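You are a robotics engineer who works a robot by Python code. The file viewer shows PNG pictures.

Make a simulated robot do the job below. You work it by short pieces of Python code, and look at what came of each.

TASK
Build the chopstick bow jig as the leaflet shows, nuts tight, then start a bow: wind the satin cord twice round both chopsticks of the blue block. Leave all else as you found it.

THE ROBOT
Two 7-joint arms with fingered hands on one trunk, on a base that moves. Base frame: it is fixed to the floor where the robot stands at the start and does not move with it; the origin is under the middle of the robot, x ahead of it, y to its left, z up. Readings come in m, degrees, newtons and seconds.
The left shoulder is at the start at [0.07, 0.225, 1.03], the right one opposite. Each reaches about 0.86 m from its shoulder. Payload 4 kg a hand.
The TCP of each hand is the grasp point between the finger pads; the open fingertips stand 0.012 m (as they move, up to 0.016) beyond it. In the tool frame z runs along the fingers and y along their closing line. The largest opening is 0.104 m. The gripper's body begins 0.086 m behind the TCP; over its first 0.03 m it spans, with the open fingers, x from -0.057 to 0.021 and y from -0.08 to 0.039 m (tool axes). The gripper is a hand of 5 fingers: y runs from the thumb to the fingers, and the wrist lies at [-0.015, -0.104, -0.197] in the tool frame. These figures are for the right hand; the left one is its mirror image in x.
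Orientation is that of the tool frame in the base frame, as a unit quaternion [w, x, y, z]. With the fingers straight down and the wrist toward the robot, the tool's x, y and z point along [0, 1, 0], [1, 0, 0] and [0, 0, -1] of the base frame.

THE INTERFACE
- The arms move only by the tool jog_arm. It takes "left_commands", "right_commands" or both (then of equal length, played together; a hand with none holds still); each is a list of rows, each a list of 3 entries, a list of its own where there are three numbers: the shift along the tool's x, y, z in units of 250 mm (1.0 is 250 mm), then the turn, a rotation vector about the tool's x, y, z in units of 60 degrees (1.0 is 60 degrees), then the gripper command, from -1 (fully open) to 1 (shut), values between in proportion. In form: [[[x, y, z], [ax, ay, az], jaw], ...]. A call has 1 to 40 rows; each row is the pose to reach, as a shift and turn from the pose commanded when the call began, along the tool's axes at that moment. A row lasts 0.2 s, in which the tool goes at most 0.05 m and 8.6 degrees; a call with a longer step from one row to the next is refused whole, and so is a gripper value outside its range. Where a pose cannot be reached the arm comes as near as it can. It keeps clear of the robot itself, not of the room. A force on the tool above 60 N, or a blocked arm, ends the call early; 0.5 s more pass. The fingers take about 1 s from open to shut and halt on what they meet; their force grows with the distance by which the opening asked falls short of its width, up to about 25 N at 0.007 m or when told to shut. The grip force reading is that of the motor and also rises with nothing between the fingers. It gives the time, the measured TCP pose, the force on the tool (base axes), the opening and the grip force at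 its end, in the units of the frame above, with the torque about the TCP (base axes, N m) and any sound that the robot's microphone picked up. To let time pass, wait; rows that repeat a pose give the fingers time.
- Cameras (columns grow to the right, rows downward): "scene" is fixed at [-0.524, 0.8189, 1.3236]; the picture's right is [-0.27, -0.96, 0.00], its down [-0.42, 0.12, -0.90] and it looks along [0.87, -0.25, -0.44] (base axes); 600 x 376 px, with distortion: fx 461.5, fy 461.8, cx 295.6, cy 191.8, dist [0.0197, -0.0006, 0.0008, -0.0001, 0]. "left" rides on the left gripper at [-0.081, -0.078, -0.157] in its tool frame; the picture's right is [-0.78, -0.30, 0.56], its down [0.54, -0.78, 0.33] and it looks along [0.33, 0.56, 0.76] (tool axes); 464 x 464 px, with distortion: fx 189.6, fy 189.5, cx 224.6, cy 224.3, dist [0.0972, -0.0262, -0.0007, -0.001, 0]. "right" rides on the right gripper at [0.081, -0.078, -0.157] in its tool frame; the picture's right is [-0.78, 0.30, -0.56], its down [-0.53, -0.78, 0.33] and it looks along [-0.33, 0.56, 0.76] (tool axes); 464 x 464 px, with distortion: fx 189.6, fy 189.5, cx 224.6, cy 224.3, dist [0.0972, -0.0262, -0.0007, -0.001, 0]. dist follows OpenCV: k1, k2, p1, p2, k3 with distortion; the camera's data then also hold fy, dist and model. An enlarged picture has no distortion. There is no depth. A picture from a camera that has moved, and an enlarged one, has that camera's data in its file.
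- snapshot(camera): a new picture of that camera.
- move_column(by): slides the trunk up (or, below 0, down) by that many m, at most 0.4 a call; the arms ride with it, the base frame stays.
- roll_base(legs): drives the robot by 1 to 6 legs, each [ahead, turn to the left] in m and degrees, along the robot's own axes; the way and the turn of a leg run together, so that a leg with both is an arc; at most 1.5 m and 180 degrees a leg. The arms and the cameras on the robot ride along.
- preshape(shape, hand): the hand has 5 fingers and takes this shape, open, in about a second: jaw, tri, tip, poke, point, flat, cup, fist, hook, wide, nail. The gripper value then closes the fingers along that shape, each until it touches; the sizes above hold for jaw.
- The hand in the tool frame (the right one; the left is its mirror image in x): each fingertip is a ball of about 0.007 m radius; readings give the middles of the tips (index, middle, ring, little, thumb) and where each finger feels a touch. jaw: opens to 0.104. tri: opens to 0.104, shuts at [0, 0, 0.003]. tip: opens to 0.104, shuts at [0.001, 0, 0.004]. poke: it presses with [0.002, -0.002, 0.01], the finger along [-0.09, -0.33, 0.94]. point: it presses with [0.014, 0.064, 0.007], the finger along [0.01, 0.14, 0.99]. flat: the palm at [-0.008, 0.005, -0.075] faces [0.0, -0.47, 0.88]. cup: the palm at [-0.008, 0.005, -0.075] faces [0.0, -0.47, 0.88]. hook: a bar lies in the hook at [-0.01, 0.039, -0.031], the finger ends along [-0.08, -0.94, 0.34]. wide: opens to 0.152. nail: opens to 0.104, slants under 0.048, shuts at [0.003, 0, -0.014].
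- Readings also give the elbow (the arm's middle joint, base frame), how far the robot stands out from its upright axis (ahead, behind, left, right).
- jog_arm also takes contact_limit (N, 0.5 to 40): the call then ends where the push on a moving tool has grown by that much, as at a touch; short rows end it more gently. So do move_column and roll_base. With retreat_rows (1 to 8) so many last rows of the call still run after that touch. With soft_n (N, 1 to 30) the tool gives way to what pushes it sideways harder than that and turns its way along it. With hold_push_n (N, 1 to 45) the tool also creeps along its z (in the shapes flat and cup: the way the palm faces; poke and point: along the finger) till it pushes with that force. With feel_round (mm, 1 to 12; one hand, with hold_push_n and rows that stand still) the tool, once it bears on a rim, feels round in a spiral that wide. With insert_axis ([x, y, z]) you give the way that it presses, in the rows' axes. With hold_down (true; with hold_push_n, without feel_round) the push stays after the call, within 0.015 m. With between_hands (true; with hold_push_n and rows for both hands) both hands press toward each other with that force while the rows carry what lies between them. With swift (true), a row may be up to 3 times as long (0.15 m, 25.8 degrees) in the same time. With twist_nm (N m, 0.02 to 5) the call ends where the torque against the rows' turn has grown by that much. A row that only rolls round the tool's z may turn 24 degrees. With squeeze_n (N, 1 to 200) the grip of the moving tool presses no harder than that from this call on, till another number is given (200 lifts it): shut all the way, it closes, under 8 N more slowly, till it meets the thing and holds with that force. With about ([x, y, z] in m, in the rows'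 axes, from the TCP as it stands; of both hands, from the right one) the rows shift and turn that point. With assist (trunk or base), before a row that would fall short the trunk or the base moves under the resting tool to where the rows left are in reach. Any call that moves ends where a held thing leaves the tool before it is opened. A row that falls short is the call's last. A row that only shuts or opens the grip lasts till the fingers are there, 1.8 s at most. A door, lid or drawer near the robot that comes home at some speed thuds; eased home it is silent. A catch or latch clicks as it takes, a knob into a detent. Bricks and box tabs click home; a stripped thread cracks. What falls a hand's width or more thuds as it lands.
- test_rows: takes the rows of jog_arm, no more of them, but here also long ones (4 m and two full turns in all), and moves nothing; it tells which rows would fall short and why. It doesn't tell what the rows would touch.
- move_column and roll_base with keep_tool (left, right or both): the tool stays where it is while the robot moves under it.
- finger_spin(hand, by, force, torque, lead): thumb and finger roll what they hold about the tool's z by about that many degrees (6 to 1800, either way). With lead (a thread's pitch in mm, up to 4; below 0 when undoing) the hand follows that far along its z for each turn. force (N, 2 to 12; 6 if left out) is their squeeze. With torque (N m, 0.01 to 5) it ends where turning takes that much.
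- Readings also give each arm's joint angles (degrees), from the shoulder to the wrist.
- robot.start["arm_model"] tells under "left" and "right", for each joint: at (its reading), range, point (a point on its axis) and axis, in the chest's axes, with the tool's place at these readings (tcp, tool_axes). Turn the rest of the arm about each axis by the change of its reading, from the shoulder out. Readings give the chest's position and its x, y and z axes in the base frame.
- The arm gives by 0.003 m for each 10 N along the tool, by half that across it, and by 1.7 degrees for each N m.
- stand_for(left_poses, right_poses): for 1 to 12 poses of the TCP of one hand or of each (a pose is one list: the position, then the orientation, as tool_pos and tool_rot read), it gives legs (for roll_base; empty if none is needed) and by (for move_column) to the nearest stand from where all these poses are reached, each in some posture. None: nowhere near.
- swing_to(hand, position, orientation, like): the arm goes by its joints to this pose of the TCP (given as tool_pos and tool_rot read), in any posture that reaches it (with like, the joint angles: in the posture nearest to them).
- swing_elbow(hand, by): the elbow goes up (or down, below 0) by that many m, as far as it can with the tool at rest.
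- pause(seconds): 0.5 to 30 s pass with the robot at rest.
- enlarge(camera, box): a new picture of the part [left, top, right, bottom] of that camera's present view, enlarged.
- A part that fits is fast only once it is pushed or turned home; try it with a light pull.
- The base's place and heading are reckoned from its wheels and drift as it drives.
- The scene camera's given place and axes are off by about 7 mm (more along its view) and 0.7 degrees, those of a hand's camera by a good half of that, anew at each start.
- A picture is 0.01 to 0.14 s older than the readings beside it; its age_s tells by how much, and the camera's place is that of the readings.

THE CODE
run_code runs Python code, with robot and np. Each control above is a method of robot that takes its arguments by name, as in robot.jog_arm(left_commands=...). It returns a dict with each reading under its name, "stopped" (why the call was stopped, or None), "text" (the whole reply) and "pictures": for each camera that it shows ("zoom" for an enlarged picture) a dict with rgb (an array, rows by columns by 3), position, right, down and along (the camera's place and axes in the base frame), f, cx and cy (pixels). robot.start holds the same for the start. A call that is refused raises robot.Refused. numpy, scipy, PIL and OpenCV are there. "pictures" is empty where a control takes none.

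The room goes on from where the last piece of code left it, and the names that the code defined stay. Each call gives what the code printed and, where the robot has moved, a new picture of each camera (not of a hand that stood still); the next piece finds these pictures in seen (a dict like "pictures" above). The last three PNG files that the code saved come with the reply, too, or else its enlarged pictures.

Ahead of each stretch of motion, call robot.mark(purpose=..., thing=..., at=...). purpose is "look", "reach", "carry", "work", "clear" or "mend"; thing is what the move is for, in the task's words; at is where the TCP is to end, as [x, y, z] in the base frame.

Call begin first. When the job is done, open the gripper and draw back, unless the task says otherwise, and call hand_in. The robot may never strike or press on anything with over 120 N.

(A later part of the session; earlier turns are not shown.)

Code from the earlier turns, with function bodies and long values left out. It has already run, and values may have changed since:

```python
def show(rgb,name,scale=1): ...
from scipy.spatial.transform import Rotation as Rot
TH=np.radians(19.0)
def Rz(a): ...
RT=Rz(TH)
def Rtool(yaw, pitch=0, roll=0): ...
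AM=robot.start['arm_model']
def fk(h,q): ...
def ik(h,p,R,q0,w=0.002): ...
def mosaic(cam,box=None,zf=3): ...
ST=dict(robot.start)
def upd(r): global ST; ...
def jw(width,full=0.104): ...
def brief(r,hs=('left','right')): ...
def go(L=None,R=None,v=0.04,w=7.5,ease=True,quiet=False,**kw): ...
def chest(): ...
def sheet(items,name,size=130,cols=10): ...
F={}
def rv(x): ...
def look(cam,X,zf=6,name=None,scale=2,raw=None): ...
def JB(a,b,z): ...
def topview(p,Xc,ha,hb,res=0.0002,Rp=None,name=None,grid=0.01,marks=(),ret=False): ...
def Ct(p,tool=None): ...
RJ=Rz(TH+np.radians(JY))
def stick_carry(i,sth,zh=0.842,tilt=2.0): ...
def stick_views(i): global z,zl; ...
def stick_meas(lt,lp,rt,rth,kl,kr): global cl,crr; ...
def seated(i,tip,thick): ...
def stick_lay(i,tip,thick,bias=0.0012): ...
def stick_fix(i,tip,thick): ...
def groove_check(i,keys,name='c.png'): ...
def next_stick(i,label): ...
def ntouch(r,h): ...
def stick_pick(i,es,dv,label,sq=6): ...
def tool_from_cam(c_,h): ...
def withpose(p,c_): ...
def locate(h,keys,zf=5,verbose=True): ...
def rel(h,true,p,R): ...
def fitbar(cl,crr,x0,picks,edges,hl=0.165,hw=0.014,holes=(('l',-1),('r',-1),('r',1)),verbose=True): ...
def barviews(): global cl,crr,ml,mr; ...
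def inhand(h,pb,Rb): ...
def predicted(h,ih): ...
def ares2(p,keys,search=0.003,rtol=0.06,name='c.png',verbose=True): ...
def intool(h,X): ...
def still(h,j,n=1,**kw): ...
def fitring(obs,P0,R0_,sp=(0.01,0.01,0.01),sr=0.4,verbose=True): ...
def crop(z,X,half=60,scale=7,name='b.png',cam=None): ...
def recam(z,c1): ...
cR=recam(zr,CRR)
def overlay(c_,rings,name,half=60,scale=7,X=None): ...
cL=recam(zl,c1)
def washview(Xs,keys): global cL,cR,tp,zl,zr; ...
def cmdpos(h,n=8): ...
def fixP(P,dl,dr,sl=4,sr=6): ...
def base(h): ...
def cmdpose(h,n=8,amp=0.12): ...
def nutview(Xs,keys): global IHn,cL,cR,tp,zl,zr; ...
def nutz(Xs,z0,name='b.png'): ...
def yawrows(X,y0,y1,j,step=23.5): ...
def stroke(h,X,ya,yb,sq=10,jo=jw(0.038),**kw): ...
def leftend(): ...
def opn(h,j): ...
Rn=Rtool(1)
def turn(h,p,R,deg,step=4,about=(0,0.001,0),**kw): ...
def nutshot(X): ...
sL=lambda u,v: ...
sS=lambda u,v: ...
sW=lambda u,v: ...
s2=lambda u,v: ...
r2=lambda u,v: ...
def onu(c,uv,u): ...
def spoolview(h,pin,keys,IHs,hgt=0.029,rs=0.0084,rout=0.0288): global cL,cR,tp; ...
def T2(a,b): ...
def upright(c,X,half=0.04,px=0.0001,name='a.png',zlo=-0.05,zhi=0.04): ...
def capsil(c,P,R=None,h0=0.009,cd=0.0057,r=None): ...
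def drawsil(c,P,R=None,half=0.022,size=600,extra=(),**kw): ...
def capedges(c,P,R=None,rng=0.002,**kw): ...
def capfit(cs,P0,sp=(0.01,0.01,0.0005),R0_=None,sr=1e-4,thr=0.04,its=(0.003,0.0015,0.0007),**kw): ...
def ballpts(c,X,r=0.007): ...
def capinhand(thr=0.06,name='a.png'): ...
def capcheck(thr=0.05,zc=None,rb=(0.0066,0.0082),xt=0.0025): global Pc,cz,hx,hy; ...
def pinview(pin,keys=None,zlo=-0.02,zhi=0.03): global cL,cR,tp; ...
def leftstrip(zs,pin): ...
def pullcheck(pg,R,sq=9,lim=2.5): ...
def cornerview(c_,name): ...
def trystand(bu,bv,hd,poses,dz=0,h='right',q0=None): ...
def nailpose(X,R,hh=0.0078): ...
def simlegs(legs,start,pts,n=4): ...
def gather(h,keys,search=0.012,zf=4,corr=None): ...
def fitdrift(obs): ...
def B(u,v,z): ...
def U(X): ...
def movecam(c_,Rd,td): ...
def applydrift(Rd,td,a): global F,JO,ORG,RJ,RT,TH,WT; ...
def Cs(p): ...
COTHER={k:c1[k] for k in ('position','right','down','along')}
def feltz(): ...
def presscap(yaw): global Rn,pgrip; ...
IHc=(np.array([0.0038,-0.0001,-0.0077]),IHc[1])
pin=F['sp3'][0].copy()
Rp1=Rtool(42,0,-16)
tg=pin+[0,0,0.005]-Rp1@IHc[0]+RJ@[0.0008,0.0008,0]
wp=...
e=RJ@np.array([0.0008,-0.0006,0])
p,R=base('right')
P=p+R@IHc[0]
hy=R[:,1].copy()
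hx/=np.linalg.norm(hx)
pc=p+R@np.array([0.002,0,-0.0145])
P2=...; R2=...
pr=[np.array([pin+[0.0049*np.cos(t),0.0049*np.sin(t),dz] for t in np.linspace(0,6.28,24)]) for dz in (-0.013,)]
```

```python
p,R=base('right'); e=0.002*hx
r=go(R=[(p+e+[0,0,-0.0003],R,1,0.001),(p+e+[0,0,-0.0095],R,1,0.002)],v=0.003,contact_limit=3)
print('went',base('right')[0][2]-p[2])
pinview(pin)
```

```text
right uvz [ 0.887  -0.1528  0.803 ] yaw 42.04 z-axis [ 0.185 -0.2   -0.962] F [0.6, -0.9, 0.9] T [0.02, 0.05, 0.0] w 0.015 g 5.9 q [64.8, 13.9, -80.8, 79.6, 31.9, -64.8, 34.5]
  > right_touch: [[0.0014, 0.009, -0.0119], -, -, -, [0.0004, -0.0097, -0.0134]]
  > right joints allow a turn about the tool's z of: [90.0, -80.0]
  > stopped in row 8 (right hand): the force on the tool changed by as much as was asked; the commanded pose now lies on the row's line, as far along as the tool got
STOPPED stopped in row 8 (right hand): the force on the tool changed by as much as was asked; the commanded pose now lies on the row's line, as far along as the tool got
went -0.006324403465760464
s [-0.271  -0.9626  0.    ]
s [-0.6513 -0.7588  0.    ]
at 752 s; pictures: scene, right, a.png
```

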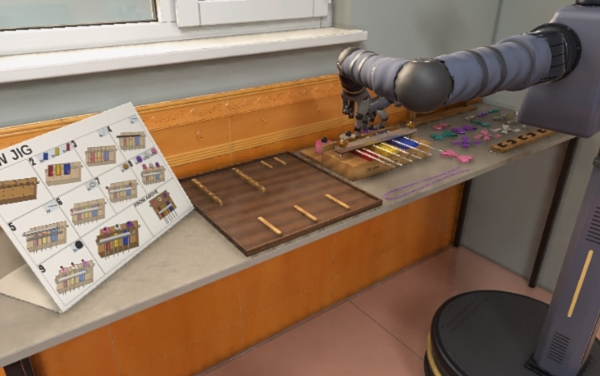

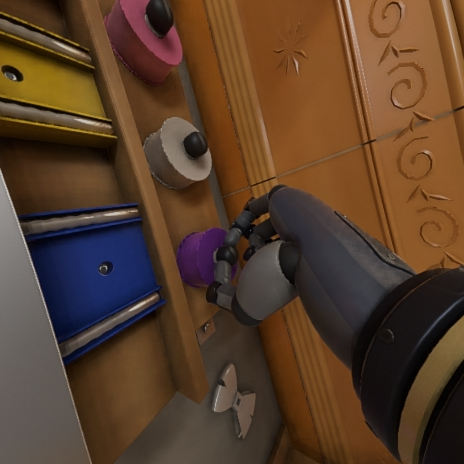

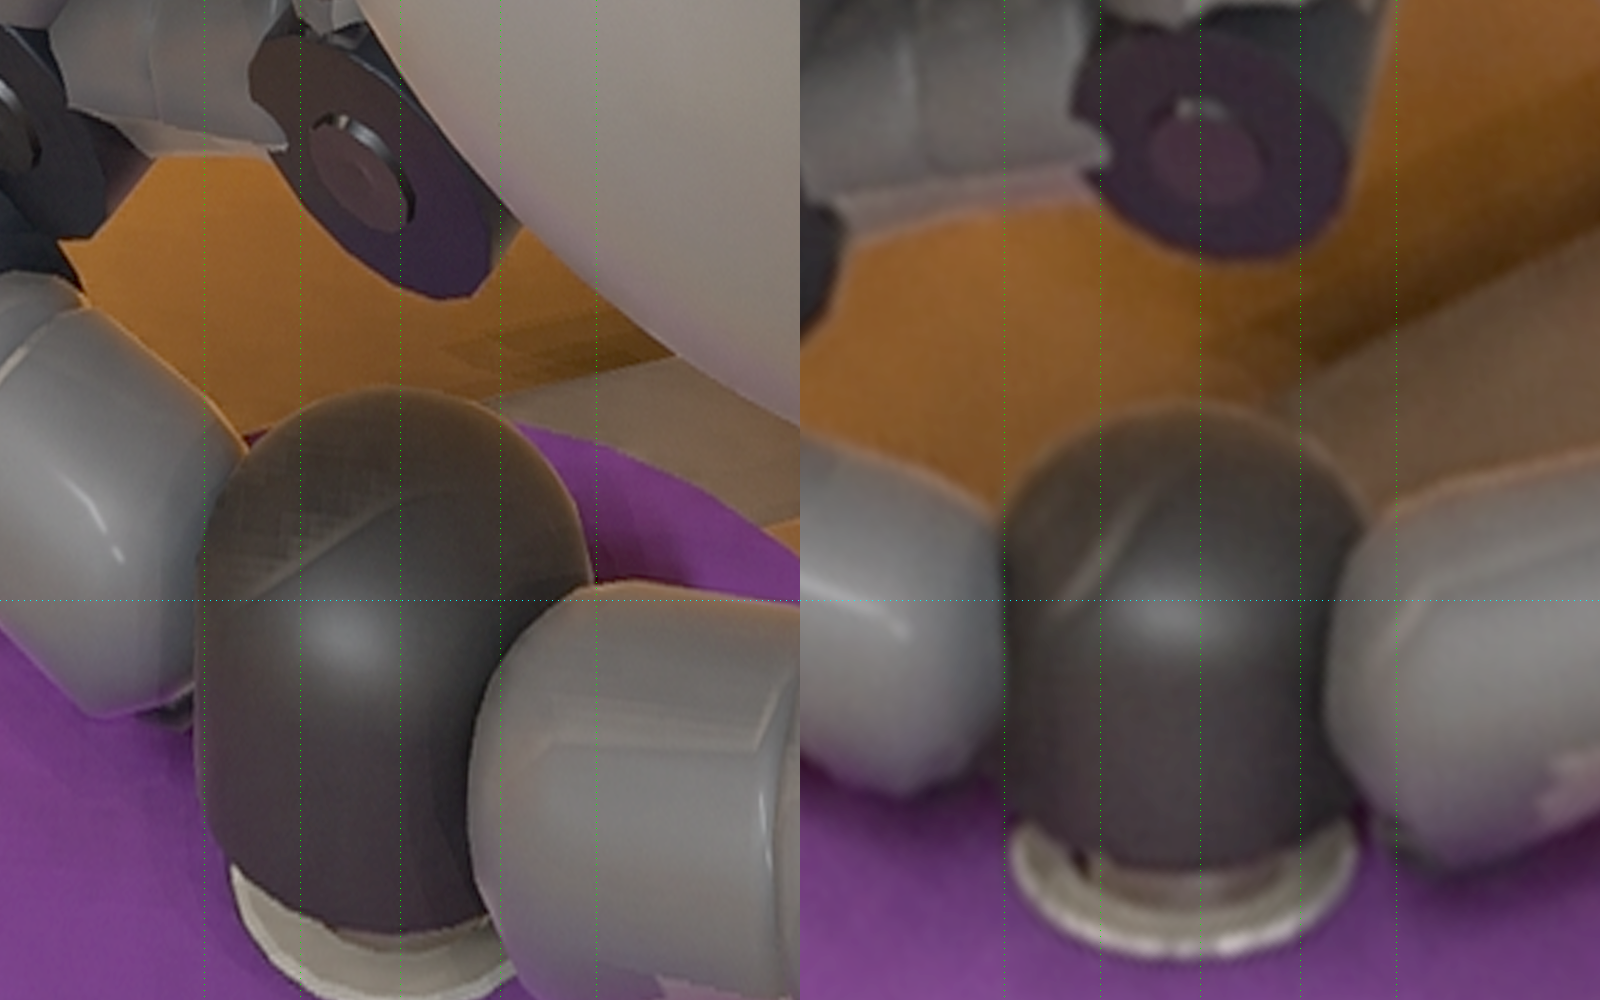

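```python
IHc=(np.array([0.0032,-0.0001,-0.0077]),IHc[1])
r=presscap(42)
if 'snap' in r['text']: pullcheck(pgrip,Rn)
```

```text
right uvz [ 0.887  -0.1491  0.8143] yaw 42.14 z-axis [ 0.076 -0.077 -0.994] F [0.9, 1.9, 2.5] T [0.03, 0.02, -0.02] w 0.0 g 24.8 q [64.1, 16.3, -75.5, 79.1, 41.0, -61.0, 30.4]
  > right joints allow a turn about the tool's z of: [100.0, -80.0]
  > heard: snap
  > stopped in row 11 (right hand): the force on the tool changed by as much as was asked; the commanded pose now lies on the row's line, as far along as the tool got
STOPPED stopped in row 11 (right hand): the force on the tool changed by as much as was asked; the commanded pose now lies on the row's line, as far along as the tool got
went -0.009624311727469359
right uvz [ 0.8868 -0.1518  0.8027] yaw 42.03 z-axis [ 0.076 -0.077 -0.994] F [0.3, -0.6, 1.0] T [0.0, -0.01, -0.02] w 0.0141 g 8.9 q [62.8, 16.4, -75.8, 78.6, 40.0, -59.9, 30.6]
  > left_mean force: [0.14, -0.1, 0.22]
  > right_mean force: [0.5, -0.36, 0.19]
  > right_touch: [[0.0042, 0.0095, -0.0118], -, -, -, [0.0022, -0.0093, -0.0123]]
  > right joints allow a turn about the tool's z of: [100.0, -80.0]
right uvz [ 0.8869 -0.1519  0.8032] yaw 42.03 z-axis [ 0.076 -0.077 -0.994] F [0.6, 0.2, 0.9] T [0.01, -0.02, -0.02] w 0.0135 g 8.4 q [62.8, 16.4, -75.7, 78.7, 40.0, -60.0, 30.5]
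  > right_touch: [[0.0042, 0.0099, -0.0124], -, -, -, [0.0011, -0.0105, -0.0117]]
  > right joints allow a turn about the tool's z of: [100.0, -80.0]
  > stopped in row 3 (right hand): the force on the tool changed by as much as was asked; the commanded pose now lies on the row's line, as far along as the tool got
STOPPED stopped in row 3 (right hand): the force on the tool changed by as much as was asked; the commanded pose now lies on the row's line, as far along as the tool got
went 0.00017684188983946303
at 763 s; pictures: scene, right, a.png
```

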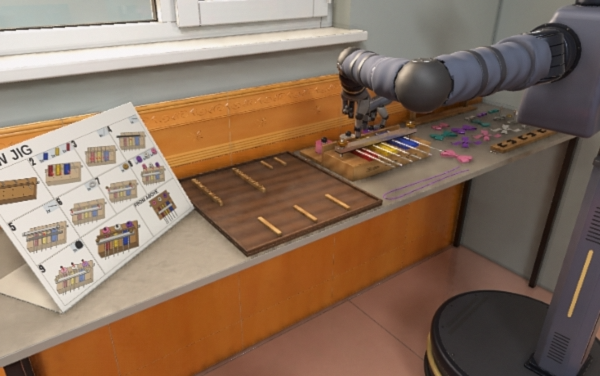

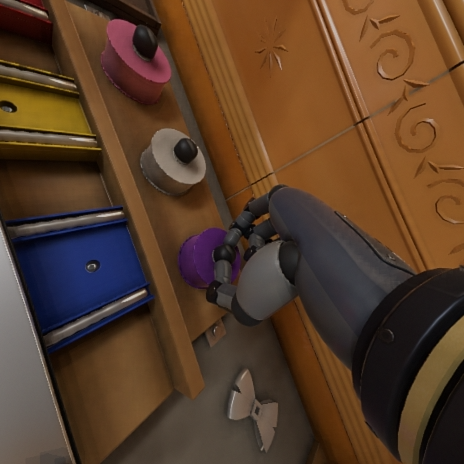

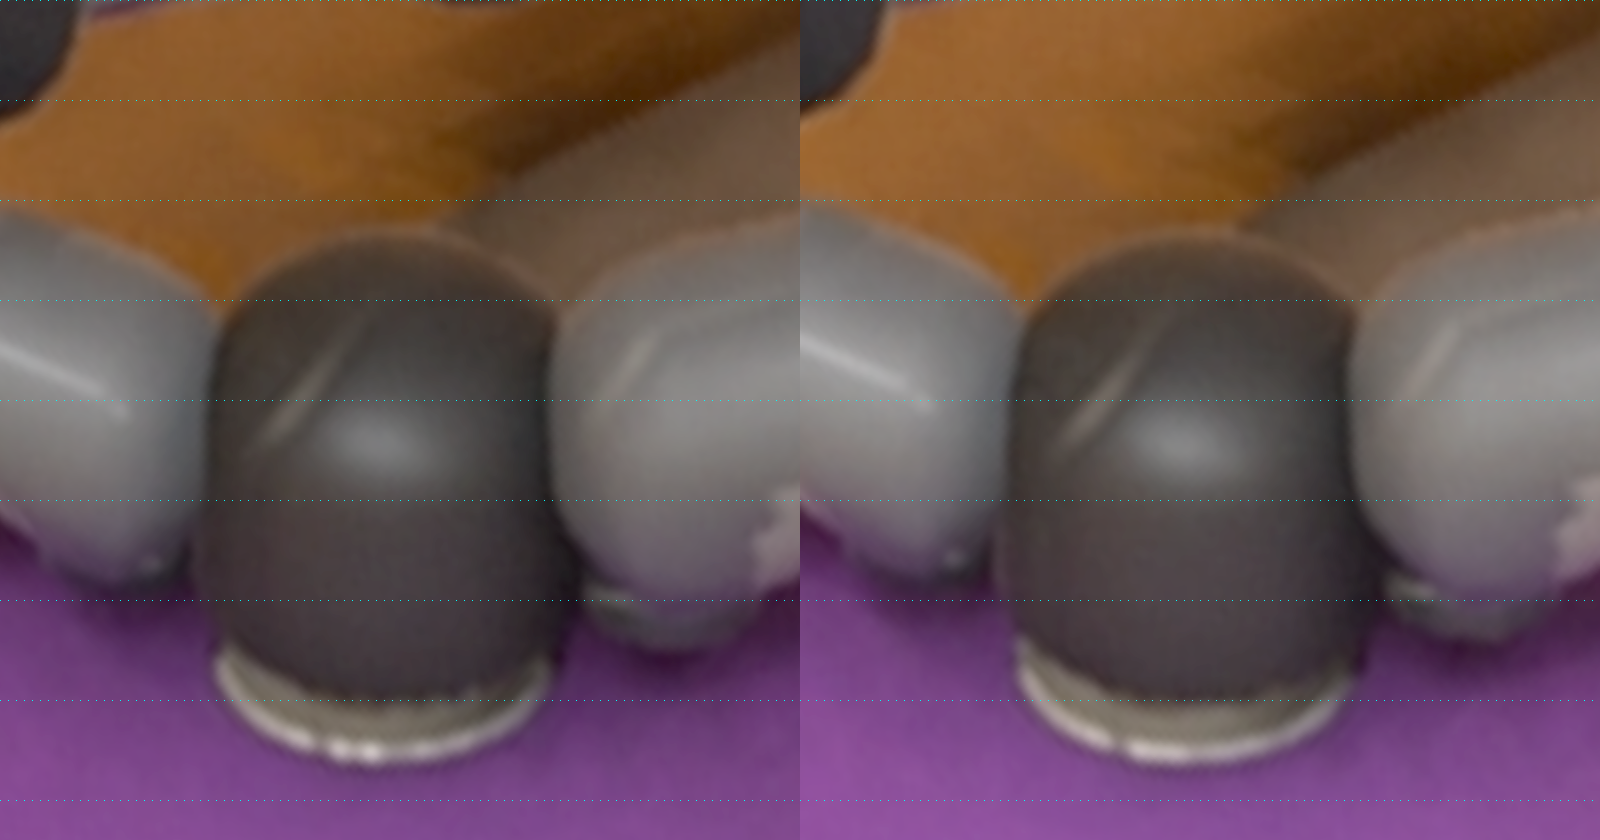

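```python
mL=mosaic('left',[270,30,464,330],5); cLm=recam(mL,COTHER)
topview(cLm,B(0.59,-0.10,0.762),0.12,0.28,res=0.00035,name='a.png',grid=0.02)
topview(cLm,B(0.59,-0.10,0.8226),0.12,0.28,res=0.00035,name='b.png',grid=0.02)
z=look('left',B(0.545,0.11,0.762),6,name='c.png',scale=1.5)
print(U(np.array(cLm['position'])),[np.round(U(JB(-0.17,b,0.8226)),4) for b in (-0.1028,-0.0528,-0.006)])
```

```text
[0.5451 0.1285 1.0802] [array([ 0.5788, -0.1543,  0.8226]), array([ 0.5778, -0.1043,  0.8226]), array([ 0.5768, -0.0575,  0.8226])]
at 763 s; pictures: a.png, b.png, c.png
```

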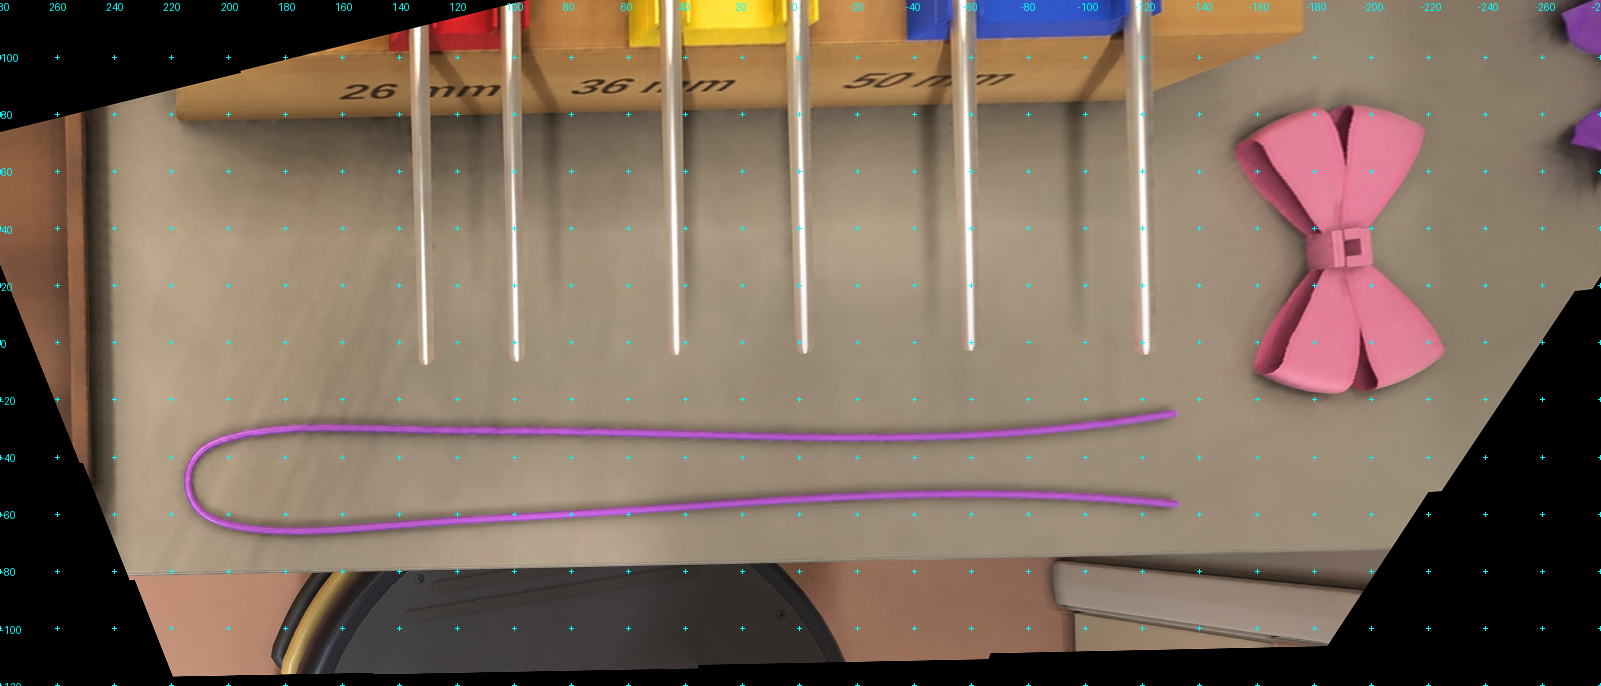

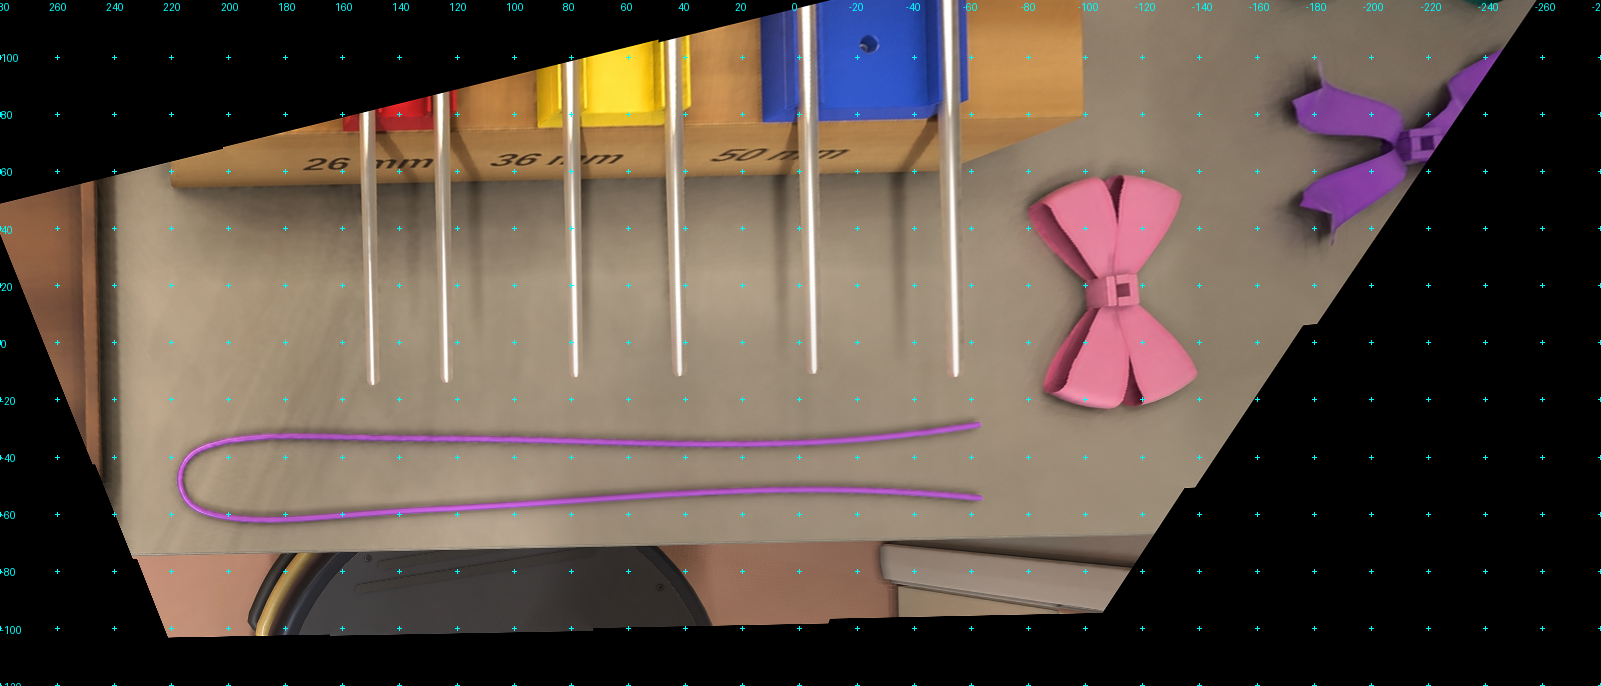

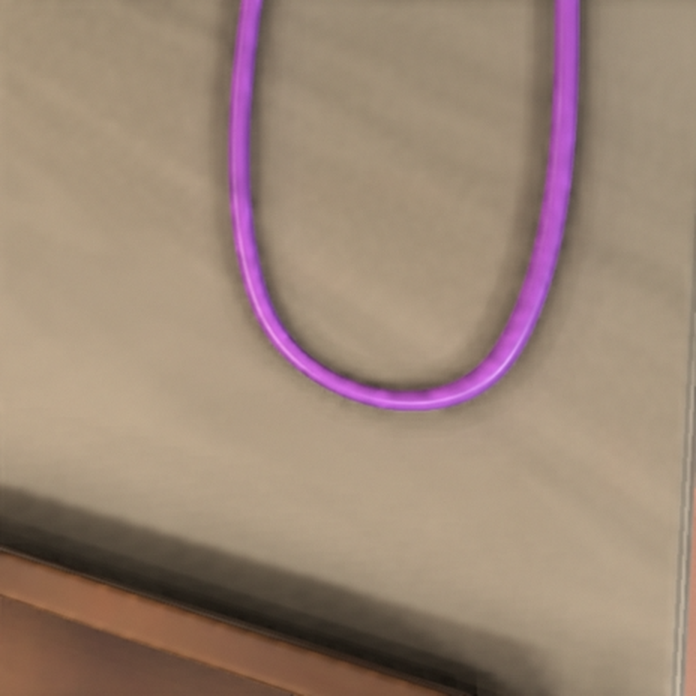

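```python
c0,Rc0=chest()
PS=[('pinch',B(0.526,-0.197,0.750),Rtool(1,39,0)),('mid',B(0.52,-0.12,1.0),Rtool(-5,50,0)),('high',B(0.53,-0.06,1.30),Rtool(-10,65,0)),('highback',B(0.68,-0.08,1.29),Rtool(-10,60,0)),('over',B(0.65,-0.36,1.20),Rtool(-25,55,0)),('down',B(0.55,-0.19,1.05),Rtool(-15,45,0)),('gap',B(0.66,-0.08,0.87),Rtool(-5,35,0)),('end',B(0.545,0.12,0.775),Rtool(0,35,0))]
for st in [(0.005,-0.275,-5),(-0.02,-0.29,0),(0.0,-0.25,-10)]:
    print(st); q=np.array(ST['left_joint angles'])
    c=B(st[0],st[1],c0[2]); Rch=Rz(TH+np.radians(st[2]))
    for nm,p,R in PS:
        q,err=ik('left',Rch.T@(p-c),Rch.T@R,q,w=0.004); pts=fk('left',q)[2]@Rch.T+c
        print(' ',nm,'err %.4f'%err,np.round(q),'elbow',np.round(U(pts[3]),2),'wrist',np.round(U(pts[5]),2))
print(ST['left_fingertips'],ST['left_width'])
```

```text
(0.005, -0.275, -5)
  pinch err 0.0000 [   1.   23.  -44.  109.  126.   55. -104.] elbow [0.12 0.05 0.84] wrist [ 0.32 -0.19  0.84]
  mid err 0.0011 [  33.   60.  -56.  144.  156.   74. -100.] elbow [0.22 0.21 1.01] wrist [ 0.3  -0.09  1.05]
  high err 0.0207 [ 160.   78. -147.  140.  164.   52.  -69.] elbow [0.16 0.26 1.22] wrist [ 0.34 -0.    1.22]
  highback err 0.0098 [ 150.   53. -147.  109.  164.   35.  -45.] elbow [0.23 0.19 1.32] wrist [0.48 0.   1.27]
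  over err 0.0114 [ 141.   12. -147.  104.  164.   46.  -17.] elbow [ 0.32 -0.02  1.39] wrist [ 0.49 -0.21  1.21]
  down err 0.0101 [ 126.   44. -147.  138.  164.   72.  -50.] elbow [0.32 0.15 1.28] wrist [ 0.35 -0.1   1.09]
  gap err 0.0023 [  95.   51. -132.  107.  164.   55.  -55.] elbow [0.34 0.17 1.16] wrist [ 0.46 -0.04  0.96]
  end err 0.0000 [ 12.  80. -58. 106. 130.  38. -49.] elbow [0.15 0.26 1.08] wrist [0.35 0.13 0.88]
(-0.02, -0.29, 0)
  pinch err 0.0000 [   9.   22.  -48.  103.  131.   52. -104.] elbow [0.11 0.04 0.84] wrist [ 0.32 -0.19  0.84]
  mid err 0.0000 [ 50.  58. -70. 137. 160.  69. -96.] elbow [0.2  0.21 1.03] wrist [ 0.3  -0.09  1.05]
  high err 0.0128 [ 159.   67. -147.  130.  164.   44.  -57.] elbow [0.12 0.23 1.27] wrist [0.33 0.01 1.25]
  highback err 0.0053 [ 146.   40. -147.   99.  164.   31.  -35.] elbow [0.21 0.14 1.36] wrist [ 0.47 -0.01  1.28]
  over err 0.0081 [ 139.    5. -147.   96.  164.   40.  -11.] elbow [ 0.28 -0.05  1.39] wrist [ 0.48 -0.22  1.22]
  down err 0.0083 [ 127.   37. -147.  130.  164.   64.  -43.] elbow [0.28 0.12 1.3 ] wrist [ 0.35 -0.1   1.09]
  gap err 0.0023 [ 102.   36. -144.   98.  164.   49.  -40.] elbow [0.32 0.12 1.19] wrist [ 0.46 -0.04  0.96]
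  end err 0.0000 [ 33.  73. -72.  98. 133.  31. -53.] elbow [0.12 0.24 1.06] wrist [0.35 0.13 0.88]
(0.0, -0.25, -10)
  pinch err 0.0000 [  -2.   21.  -40.  109.  124.   57. -104.] elbow [0.13 0.06 0.84] wrist [ 0.32 -0.19  0.84]
  mid err 0.0096 [  21.   56.  -45.  144.  152.   75. -106.] elbow [0.24 0.21 0.97] wrist [ 0.31 -0.09  1.04]
  high err 0.0067 [ 18. 147. -10. 141. 164.  46. -22.] elbow [0.08 0.15 1.42] wrist [0.32 0.01 1.28]
  highback err 0.0065 [-12. 147.   5. 112. 164.  38. -20.] elbow [0.21 0.12 1.42] wrist [ 0.47 -0.    1.29]
  over err 0.0172 [-66. 147.  64. 108. 164.  53. -57.] elbow [0.4  0.08 1.26] wrist [ 0.48 -0.21  1.17]
  down err 0.0114 [-66. 127.  45. 140. 164.  76. -62.] elbow [0.35 0.18 1.22] wrist [ 0.35 -0.1   1.08]
  gap err 0.0049 [-66. 145.  15. 110. 164.  62. -25.] elbow [0.39 0.1  1.24] wrist [ 0.46 -0.03  0.97]
  end err 0.0109 [-66. 111.   0. 111. 135.  59. -25.] elbow [0.27 0.24 1.18] wrist [0.35 0.14 0.89]
[[-0.0086, 0.0337, 0.0042], [0.0088, 0.0331, 0.0046], [0.0253, -0.0081, -0.0551], [0.0366, -0.0076, -0.062], [0.0001, -0.0342, 0.0031]] 0.0518
at 763 s; pictures: none, as the robot has not moved
```

```python
def Rside(head,dip=0,tilt=0):
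    """left hand, little finger down: fingers point along 'head' (deg from depth axis), 'dip' below level; tilt rolls it toward palm-down"""
    z=np.array([np.cos(np.radians(head)),np.sin(np.radians(head)),0]); x=np.array([0,0,-1.]); y=np.cross(z,x)
    return RT@np.stack([x,y,z],1)@Rot.from_rotvec([0,np.radians(dip),0]).as_matrix()@Rot.from_rotvec([0,0,np.radians(tilt)]).as_matrix()
print(np.round(RT.T@Rside(0,20,30),2)); print(np.round(RT.T@Rside(0,51,90),2),np.round(RT.T@Rtool(0,39,0),2))
PS=[('pinch',B(0.526,-0.197,0.750),Rtool(1,39,0)),('mid',B(0.52,-0.12,1.0),Rside(-25,20,40)),('high',B(0.53,-0.06,1.30),Rside(-35,0,10)),('highback',B(0.68,-0.08,1.29),Rside(-35,0,10)),('over',B(0.65,-0.36,1.20),Rside(-55,5,15)),('down',B(0.55,-0.19,1.05),Rside(-45,15,15)),('gap',B(0.66,-0.08,0.89),Rside(-35,25,20)),('end',B(0.545,0.12,0.79),Rside(-20,45,45))]
for st,dz in [((-0.02,-0.29,0),0),((-0.02,-0.29,0),0.1),((-0.03,-0.315,10),0.0),((-0.03,-0.315,10),0.1)]:
    print(st,dz); q=np.array(ST['left_joint angles'])
    c=B(st[0],st[1],c0[2]+dz); Rch=Rz(TH+np.radians(st[2]))
    for nm,p,R in PS:
        q,err=ik('left',Rch.T@(p-c),Rch.T@R,q,w=0.004); pts=fk('left',q)[2]@Rch.T+c
        print(' ',nm,'err %.4f'%err,np.round(q),'elbow',np.round(U(pts[3]),2),'wrist',np.round(U(pts[5]),2))
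```

```text
[[-0.3   0.17  0.94]
 [ 0.5   0.87 -0.  ]
 [-0.81  0.47 -0.34]]
[[-0.    0.78  0.63]
 [ 1.    0.   -0.  ]
 [-0.    0.63 -0.78]] [[-0.    0.78  0.63]
 [ 1.    0.    0.  ]
 [ 0.    0.63 -0.78]]
(-0.02, -0.29, 0) 0
  pinch err 0.0000 [   9.   22.  -48.  103.  131.   52. -104.] elbow [0.11 0.04 0.84] wrist [ 0.32 -0.19  0.84]
  mid err 0.0000 [ 14.  43. -39. 133. 139.  60. -61.] elbow [0.13 0.15 0.91] wrist [ 0.3  -0.09  0.99]
  high err 0.0076 [  58.  -23.   14.  134.  164.   90. -124.] elbow [ 0.32 -0.19  1.  ] wrist [ 0.31 -0.06  1.28]
  highback err 0.0062 [  60.  -23.   18.  104.  164.   62. -119.] elbow [ 0.32 -0.19  1.01] wrist [ 0.46 -0.08  1.27]
  over err 0.0044 [ 44. -14. -24.  99. 164.  50. -88.] elbow [ 0.28 -0.15  0.93] wrist [ 0.45 -0.27  1.17]
  down err 0.0009 [ 63.  52. -80. 130. 164.  67. -24.] elbow [0.25 0.18 1.05] wrist [ 0.34 -0.12  1.06]
  gap err 0.0000 [ 43.  47. -66.  98. 153.  45. -27.] elbow [0.22 0.17 0.98] wrist [ 0.44 -0.04  0.93]
  end err 0.0000 [ 23.  72. -62.  99. 135.  37. -25.] elbow [0.11 0.24 1.04] wrist [0.34 0.13 0.87]
(-0.02, -0.29, 0) 0.1
  pinch err 0.0000 [  5.  14. -43.  83. 110.  40. -86.] elbow [0.09 0.   0.93] wrist [ 0.32 -0.19  0.84]
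  mid err 0.0000 [ -0.  34. -34. 119. 118.  45. -50.] elbow [0.06 0.11 0.97] wrist [ 0.3  -0.09  0.99]
  high err 0.0071 [ 139.   65. -147.  138.  164.   68.   20.] elbow [0.16 0.23 1.35] wrist [ 0.32 -0.02  1.24]
  highback err 0.0054 [ 85.  54. -86. 106. 164.  54.  -1.] elbow [0.26 0.19 1.23] wrist [ 0.47 -0.05  1.23]
  over err 0.0000 [ 58.  18. -63.  97. 160.  49. -35.] elbow [0.33 0.02 1.09] wrist [ 0.46 -0.25  1.18]
  down err 0.0000 [ 33.  45. -62. 121. 147.  56. -28.] elbow [0.19 0.16 1.05] wrist [ 0.34 -0.12  1.06]
  gap err 0.0000 [ 24.  34. -46.  82. 131.  31. -25.] elbow [0.18 0.11 1.  ] wrist [ 0.44 -0.04  0.93]
  end err 0.0000 [ -3.  43. -20.  81. 107.  16. -27.] elbow [0.06 0.16 1.  ] wrist [0.34 0.13 0.87]
(-0.03, -0.315, 10) 0.0
  pinch err 0.0000 [  19.   19.  -57.   96.  136.   48. -103.] elbow [0.1  0.03 0.85] wrist [ 0.32 -0.19  0.84]
  mid err 0.0000 [ 31.  41. -55. 124. 143.  57. -57.] elbow [0.11 0.14 0.93] wrist [ 0.3  -0.09  0.99]
  high err 0.0119 [ 149.   48. -147.  121.  164.   48.   38.] elbow [0.09 0.18 1.34] wrist [0.33 0.01 1.23]
  highback err 0.0078 [ 136.   24. -147.   89.  164.   38.   56.] elbow [0.2  0.08 1.36] wrist [ 0.47 -0.01  1.24]
  over err 0.0059 [ 63.   1. -55.  88. 164.  44. -46.] elbow [ 0.3  -0.04  1.01] wrist [ 0.45 -0.27  1.15]
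  down err 0.0016 [  89.   41. -107.  120.  164.   62.   -5.] elbow [0.22 0.16 1.14] wrist [ 0.34 -0.11  1.05]
  gap err 0.0000 [ 55.  36. -77.  86. 153.  38. -24.] elbow [0.2  0.13 0.99] wrist [ 0.44 -0.04  0.93]
  end err 0.0000 [ 45.  60. -79.  89. 137.  29. -27.] elbow [0.08 0.21 1.02] wrist [0.34 0.13 0.87]
(-0.03, -0.315, 10) 0.1
  pinch err 0.0000 [ 13.  11. -50.  75. 111.  35. -85.] elbow [ 0.07 -0.02  0.93] wrist [ 0.32 -0.19  0.84]
  mid err 0.0000 [ 13.  32. -44. 112. 122.  41. -48.] elbow [0.05 0.09 0.97] wrist [ 0.3  -0.09  0.99]
  high err 0.0049 [ 137.   46. -147.  127.  164.   62.   35.] elbow [0.13 0.18 1.41] wrist [ 0.31 -0.02  1.25]
  highback err 0.0041 [ 102.   38. -109.   94.  164.   47.   18.] elbow [0.23 0.15 1.3 ] wrist [ 0.47 -0.04  1.24]
  over err 0.0000 [ 69.  10. -76.  87. 161.  43. -22.] elbow [0.3  0.01 1.14] wrist [ 0.46 -0.25  1.18]
  down err 0.0000 [ 48.  39. -76. 112. 150.  50. -23.] elbow [0.17 0.14 1.07] wrist [ 0.34 -0.12  1.06]
  gap err 0.0000 [ 36.  24. -55.  69. 128.  24. -21.] elbow [0.16 0.07 1.01] wrist [ 0.44 -0.04  0.93]
  end err 0.0000 [ 11.  29. -17.  69.  31.   0.  32.] elbow [0.04 0.09 0.97] wrist [0.34 0.13 0.87]
at 763 s; pictures: none, as the robot has not moved
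```

```python
PSa=[('pinch',B(0.526,-0.197,0.750),Rtool(1,39,0)),('mid',B(0.52,-0.12,1.0),Rtool(-5,50,0)),('high',B(0.53,-0.06,1.30),Rtool(-10,65,0)),('highback',B(0.68,-0.08,1.29),Rtool(-10,60,0)),('over',B(0.65,-0.36,1.20),Rtool(-25,55,0)),('down',B(0.55,-0.19,1.05),Rtool(-15,45,0)),('gap',B(0.66,-0.08,0.87),Rtool(-5,35,0)),('end',B(0.545,0.12,0.775),Rtool(0,35,0))]
for PS_ in (PS,PSa):
  for st,dz in [((-0.02,-0.29,0),0),((-0.02,-0.29,0),0.12)]:
    print(st,dz); q=np.array([9,22,-48,103,-49,-52,76.])
    c=B(st[0],st[1],c0[2]+dz); Rch=Rz(TH+np.radians(st[2]))
    for nm,p,R in PS_:
        q,err=ik('left',Rch.T@(p-c),Rch.T@R,q,w=0.004); pts=fk('left',q)[2]@Rch.T+c
        print(' ',nm,'err %.4f'%err,np.round(q),'elbow',np.round(U(pts[3]),2),'wrist',np.round(U(pts[5]),2))
print(AM['left']['range'])
```

```text
(-0.02, -0.29, 0) 0
  pinch err 0.0000 [  9.  22. -47. 103. -49. -52.  75.] elbow [0.11 0.04 0.84] wrist [ 0.32 -0.19  0.84]
  mid err 0.0000 [ -0.  21. -18. 133. -34. -43.  91.] elbow [0.07 0.05 0.84] wrist [ 0.3  -0.09  0.99]
  high err 0.0000 [ 51.  29.  -7. 134.  14. -84. 107.] elbow [0.29 0.09 0.98] wrist [ 0.31 -0.03  1.27]
  highback err 0.0000 [ 56.  18. -12. 104.   4. -62. 101.] elbow [0.32 0.03 0.99] wrist [ 0.46 -0.05  1.26]
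  over err 0.0000 [ 57.   6. -42.  99.  -6. -53. 116.] elbow [ 0.33 -0.04  0.98] wrist [ 0.46 -0.25  1.18]
  down err 0.0000 [ 17.  18. -22. 130.  -7. -56.  96.] elbow [0.16 0.03 0.85] wrist [ 0.34 -0.12  1.06]
  gap err 0.0000 [ 15.  18. -13.  98.  -9. -31.  89.] elbow [0.15 0.03 0.85] wrist [ 0.44 -0.04  0.93]
  end err 0.0000 [ -9.  31.   8.  99.  19. -19.  45.] elbow [0.03 0.11 0.87] wrist [0.34 0.13 0.87]
(-0.02, -0.29, 0) 0.12
  pinch err 0.0000 [ 10.  17. -54.  78. -69. -46. 103.] elbow [0.12 0.02 0.96] wrist [ 0.32 -0.19  0.84]
  mid err 0.0000 [-12.  10. -12. 116. -63. -19. 113.] elbow [ 0.   -0.01  0.95] wrist [ 0.3  -0.09  0.99]
  high err 0.0000 [ 23.  19.  -0. 139.   4. -65.  99.] elbow [0.19 0.04 0.99] wrist [ 0.31 -0.03  1.27]
  highback err 0.0000 [ 38.  15.  -9. 107.  -2. -48. 101.] elbow [0.26 0.02 1.03] wrist [ 0.46 -0.05  1.26]
  over err 0.0000 [ 39.   4. -39.  96. -20. -39. 117.] elbow [ 0.27 -0.05  1.02] wrist [ 0.46 -0.25  1.18]
  down err 0.0000 [  2.  14. -20. 119. -18. -33.  99.] elbow [0.08 0.01 0.95] wrist [ 0.34 -0.12  1.06]
  gap err 0.0000 [ 11.   8.  -6.  78. -18.  -9.  87.] elbow [ 0.13 -0.02  0.95] wrist [ 0.44 -0.04  0.93]
  end err 0.0000 [-4. 28. -1. 76. 39.  2. 21.] elbow [0.05 0.09 0.98] wrist [0.34 0.13 0.87]
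(-0.02, -0.29, 0) 0
  pinch err 0.0000 [  9.  22. -47. 103. -49. -52.  75.] elbow [0.11 0.04 0.84] wrist [ 0.32 -0.19  0.84]
  mid err 0.0000 [ 12.  32. -24. 136. -13. -57.  43.] elbow [0.13 0.1  0.88] wrist [ 0.3  -0.09  1.05]
  high err 0.0000 [ 79.  67. -45. 131.  25. -55.  64.] elbow [0.19 0.23 1.14] wrist [ 0.31 -0.01  1.29]
  highback err 0.0000 [ 79.  45. -47. 100.  25. -48.  46.] elbow [0.29 0.16 1.12] wrist [ 0.46 -0.03  1.3 ]
  over err 0.0000 [ 82.  18. -66.  97.   9. -53.  63.] elbow [0.37 0.02 1.11] wrist [ 0.46 -0.25  1.23]
  down err 0.0000 [ 46.  41. -47. 130.   4. -66.  55.] elbow [0.25 0.14 0.98] wrist [ 0.35 -0.12  1.12]
  gap err 0.0000 [ 31.  36. -38.  98.   1. -42.  48.] elbow [0.21 0.12 0.92] wrist [ 0.46 -0.05  0.97]
  end err 0.0000 [ -6.  50. -10.  98.  -3. -15.  53.] elbow [0.05 0.19 0.94] wrist [0.35 0.13 0.88]
(-0.02, -0.29, 0) 0.12
  pinch err 0.0000 [ 10.  17. -54.  78. -69. -46. 103.] elbow [0.12 0.02 0.96] wrist [ 0.32 -0.19  0.84]
  mid err 0.0000 [  2.  35. -31. 123. -39. -42.  67.] elbow [0.08 0.12 1.  ] wrist [ 0.3  -0.09  1.05]
  high err 0.0000 [ 30.  54. -14. 137.   8. -50.  53.] elbow [0.17 0.2  1.11] wrist [ 0.31 -0.01  1.29]
  highback err 0.0000 [ 54.  42. -34. 106.  10. -42.  46.] elbow [0.26 0.15 1.13] wrist [ 0.46 -0.03  1.3 ]
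  over err 0.0000 [ 63.  18. -63.  98.  -8. -47.  65.] elbow [0.34 0.02 1.13] wrist [ 0.46 -0.25  1.23]
  down err 0.0000 [ 20.  33. -39. 123. -13. -48.  49.] elbow [0.16 0.1  1.01] wrist [ 0.35 -0.12  1.12]
  gap err 0.0000 [ 24.  29. -38.  82. -19. -26.  60.] elbow [0.18 0.09 1.01] wrist [ 0.46 -0.05  0.97]
  end err 0.0000 [  4.  47. -31.  75. -88. -14. 140.] elbow [0.08 0.17 1.04] wrist [0.35 0.13 0.88]
[[-66.0, 170.0], [-23.0, 147.0], [-147.0, 147.0], [2.0, 144.0], [-164.0, 164.0], [-115.0, 115.0], [-172.0, 172.0]]
at 763 s; pictures: none, as the robot has not moved
```

```python
p,R=base('right'); Ro=Rtool(60,0,0)
robot.mark(purpose='clear',thing='third black cap',at=B(0.80,-0.33,0.89).tolist())
opn('right',jw(0.03))
r=go(R=[(p+[0,0,0.035],R,jw(0.03),0.018),(B(0.86,-0.19,0.87),Rtool(47,0,-4),jw(0.03)),(B(0.80,-0.33,0.89),Ro,jw(0.03))],v=0.035)
look('left',F['sp3'][0]+RT@[0,0.04,0],3,name='a.png',scale=1.5)
robot.mark(purpose='reach',thing='satin cord',at=B(0.526,-0.197,0.75).tolist())
hd=ST['robot x, y, heading'][2]-np.degrees(TH); print(hd)
r=upd(robot.roll_base(legs=[[-0.29,-round(hd,1)]])); brief(r); print(ST['robot x, y, heading'],U(chest()[0]))
```

```text
right uvz [ 0.7995 -0.3284  0.8916] yaw 59.75 z-axis [ 0.005  0.006 -1.   ] F [-0.2, 0.5, -0.1] T [0.0, -0.03, -0.01] w 0.0303 g 0.0 q [61.3, 53.6, -65.7, 111.9, 72.3, -59.2, 3.9]
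  > right joints allow a turn about the tool's z of: [150.0, -180.0]
9.219313908921773
left uvz [0.4176 0.0229 0.9209] yaw -59.01 z-axis [ 0.004  0.    -1.   ] F [-0.5, -0.1, -0.7] T [0.01, -0.04, -0.02] w 0.0518 g 0.1 q [73.7, 82.9, -78.6, 114.3, 106.5, -54.6, -35.5]
right uvz [ 0.4895 -0.4371  0.8912] yaw 50.83 z-axis [ 0.001 -0.003 -1.   ] F [0.0, 0.2, 0.5] T [0.01, -0.04, 0.02] w 0.0303 g 0.1 q [61.5, 53.4, -65.8, 111.9, 72.2, -59.8, 4.1]
[0.078, -0.28, 19.9] [-0.0238 -0.2908  1.1514]
at 769 s; pictures: scene, right, left, a.png
```

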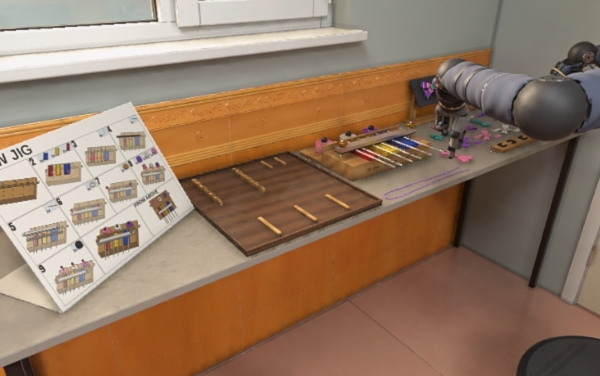

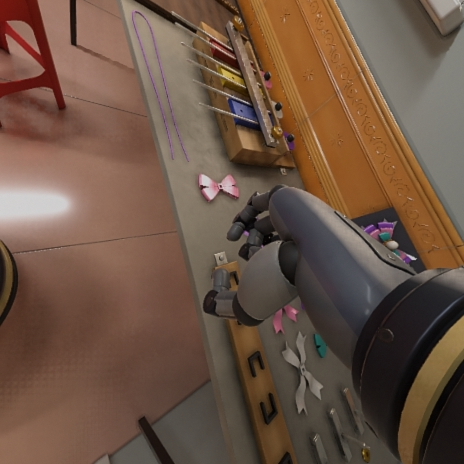

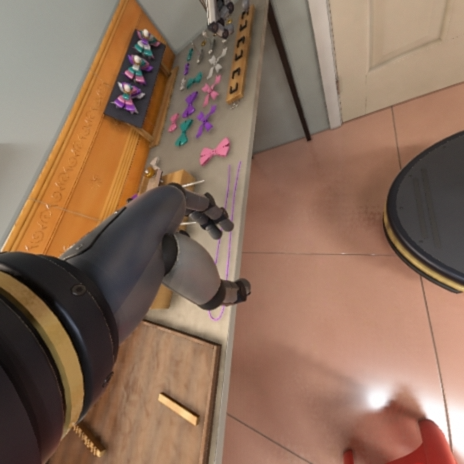

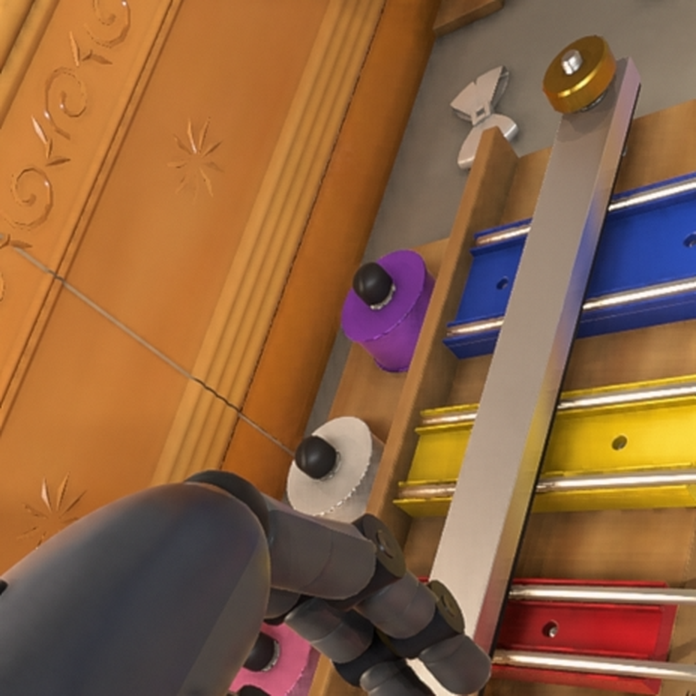

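```python
oR,iR=gather('right',['studR','studL','bJF','yJF','rJF'],search=0.008,zf=6)
sheet(iR,'c.png',size=200,cols=5)
mR=mosaic('right',[110,0,300,210],5); cRm=Ct(mR,base('right'))
topview(cRm,B(0.59,-0.10,0.762),0.12,0.28,res=0.00035,name='a.png',grid=0.02)
mL=mosaic('left',[170,130,290,260],5); cLn=Ct(mL,base('left'))
topview(cLn,B(0.59,-0.10,0.762),0.12,0.28,res=0.00035,name='b.png',grid=0.02)
```

```text
right studR [-6.  -7.2  0. ] 2.64 0.66
right studL [-6.6 -9.1  0. ] 2.5 0.76
right bJF [ 1.7 -0.8  0. ] 3.11 1.24
right yJF [ 1.1 -0.7  0. ] 3.03 1.24
right rJF [1.  0.6 0. ] 2.48 0.88
at 769 s; pictures: scene, c.png, a.png, b.png
```

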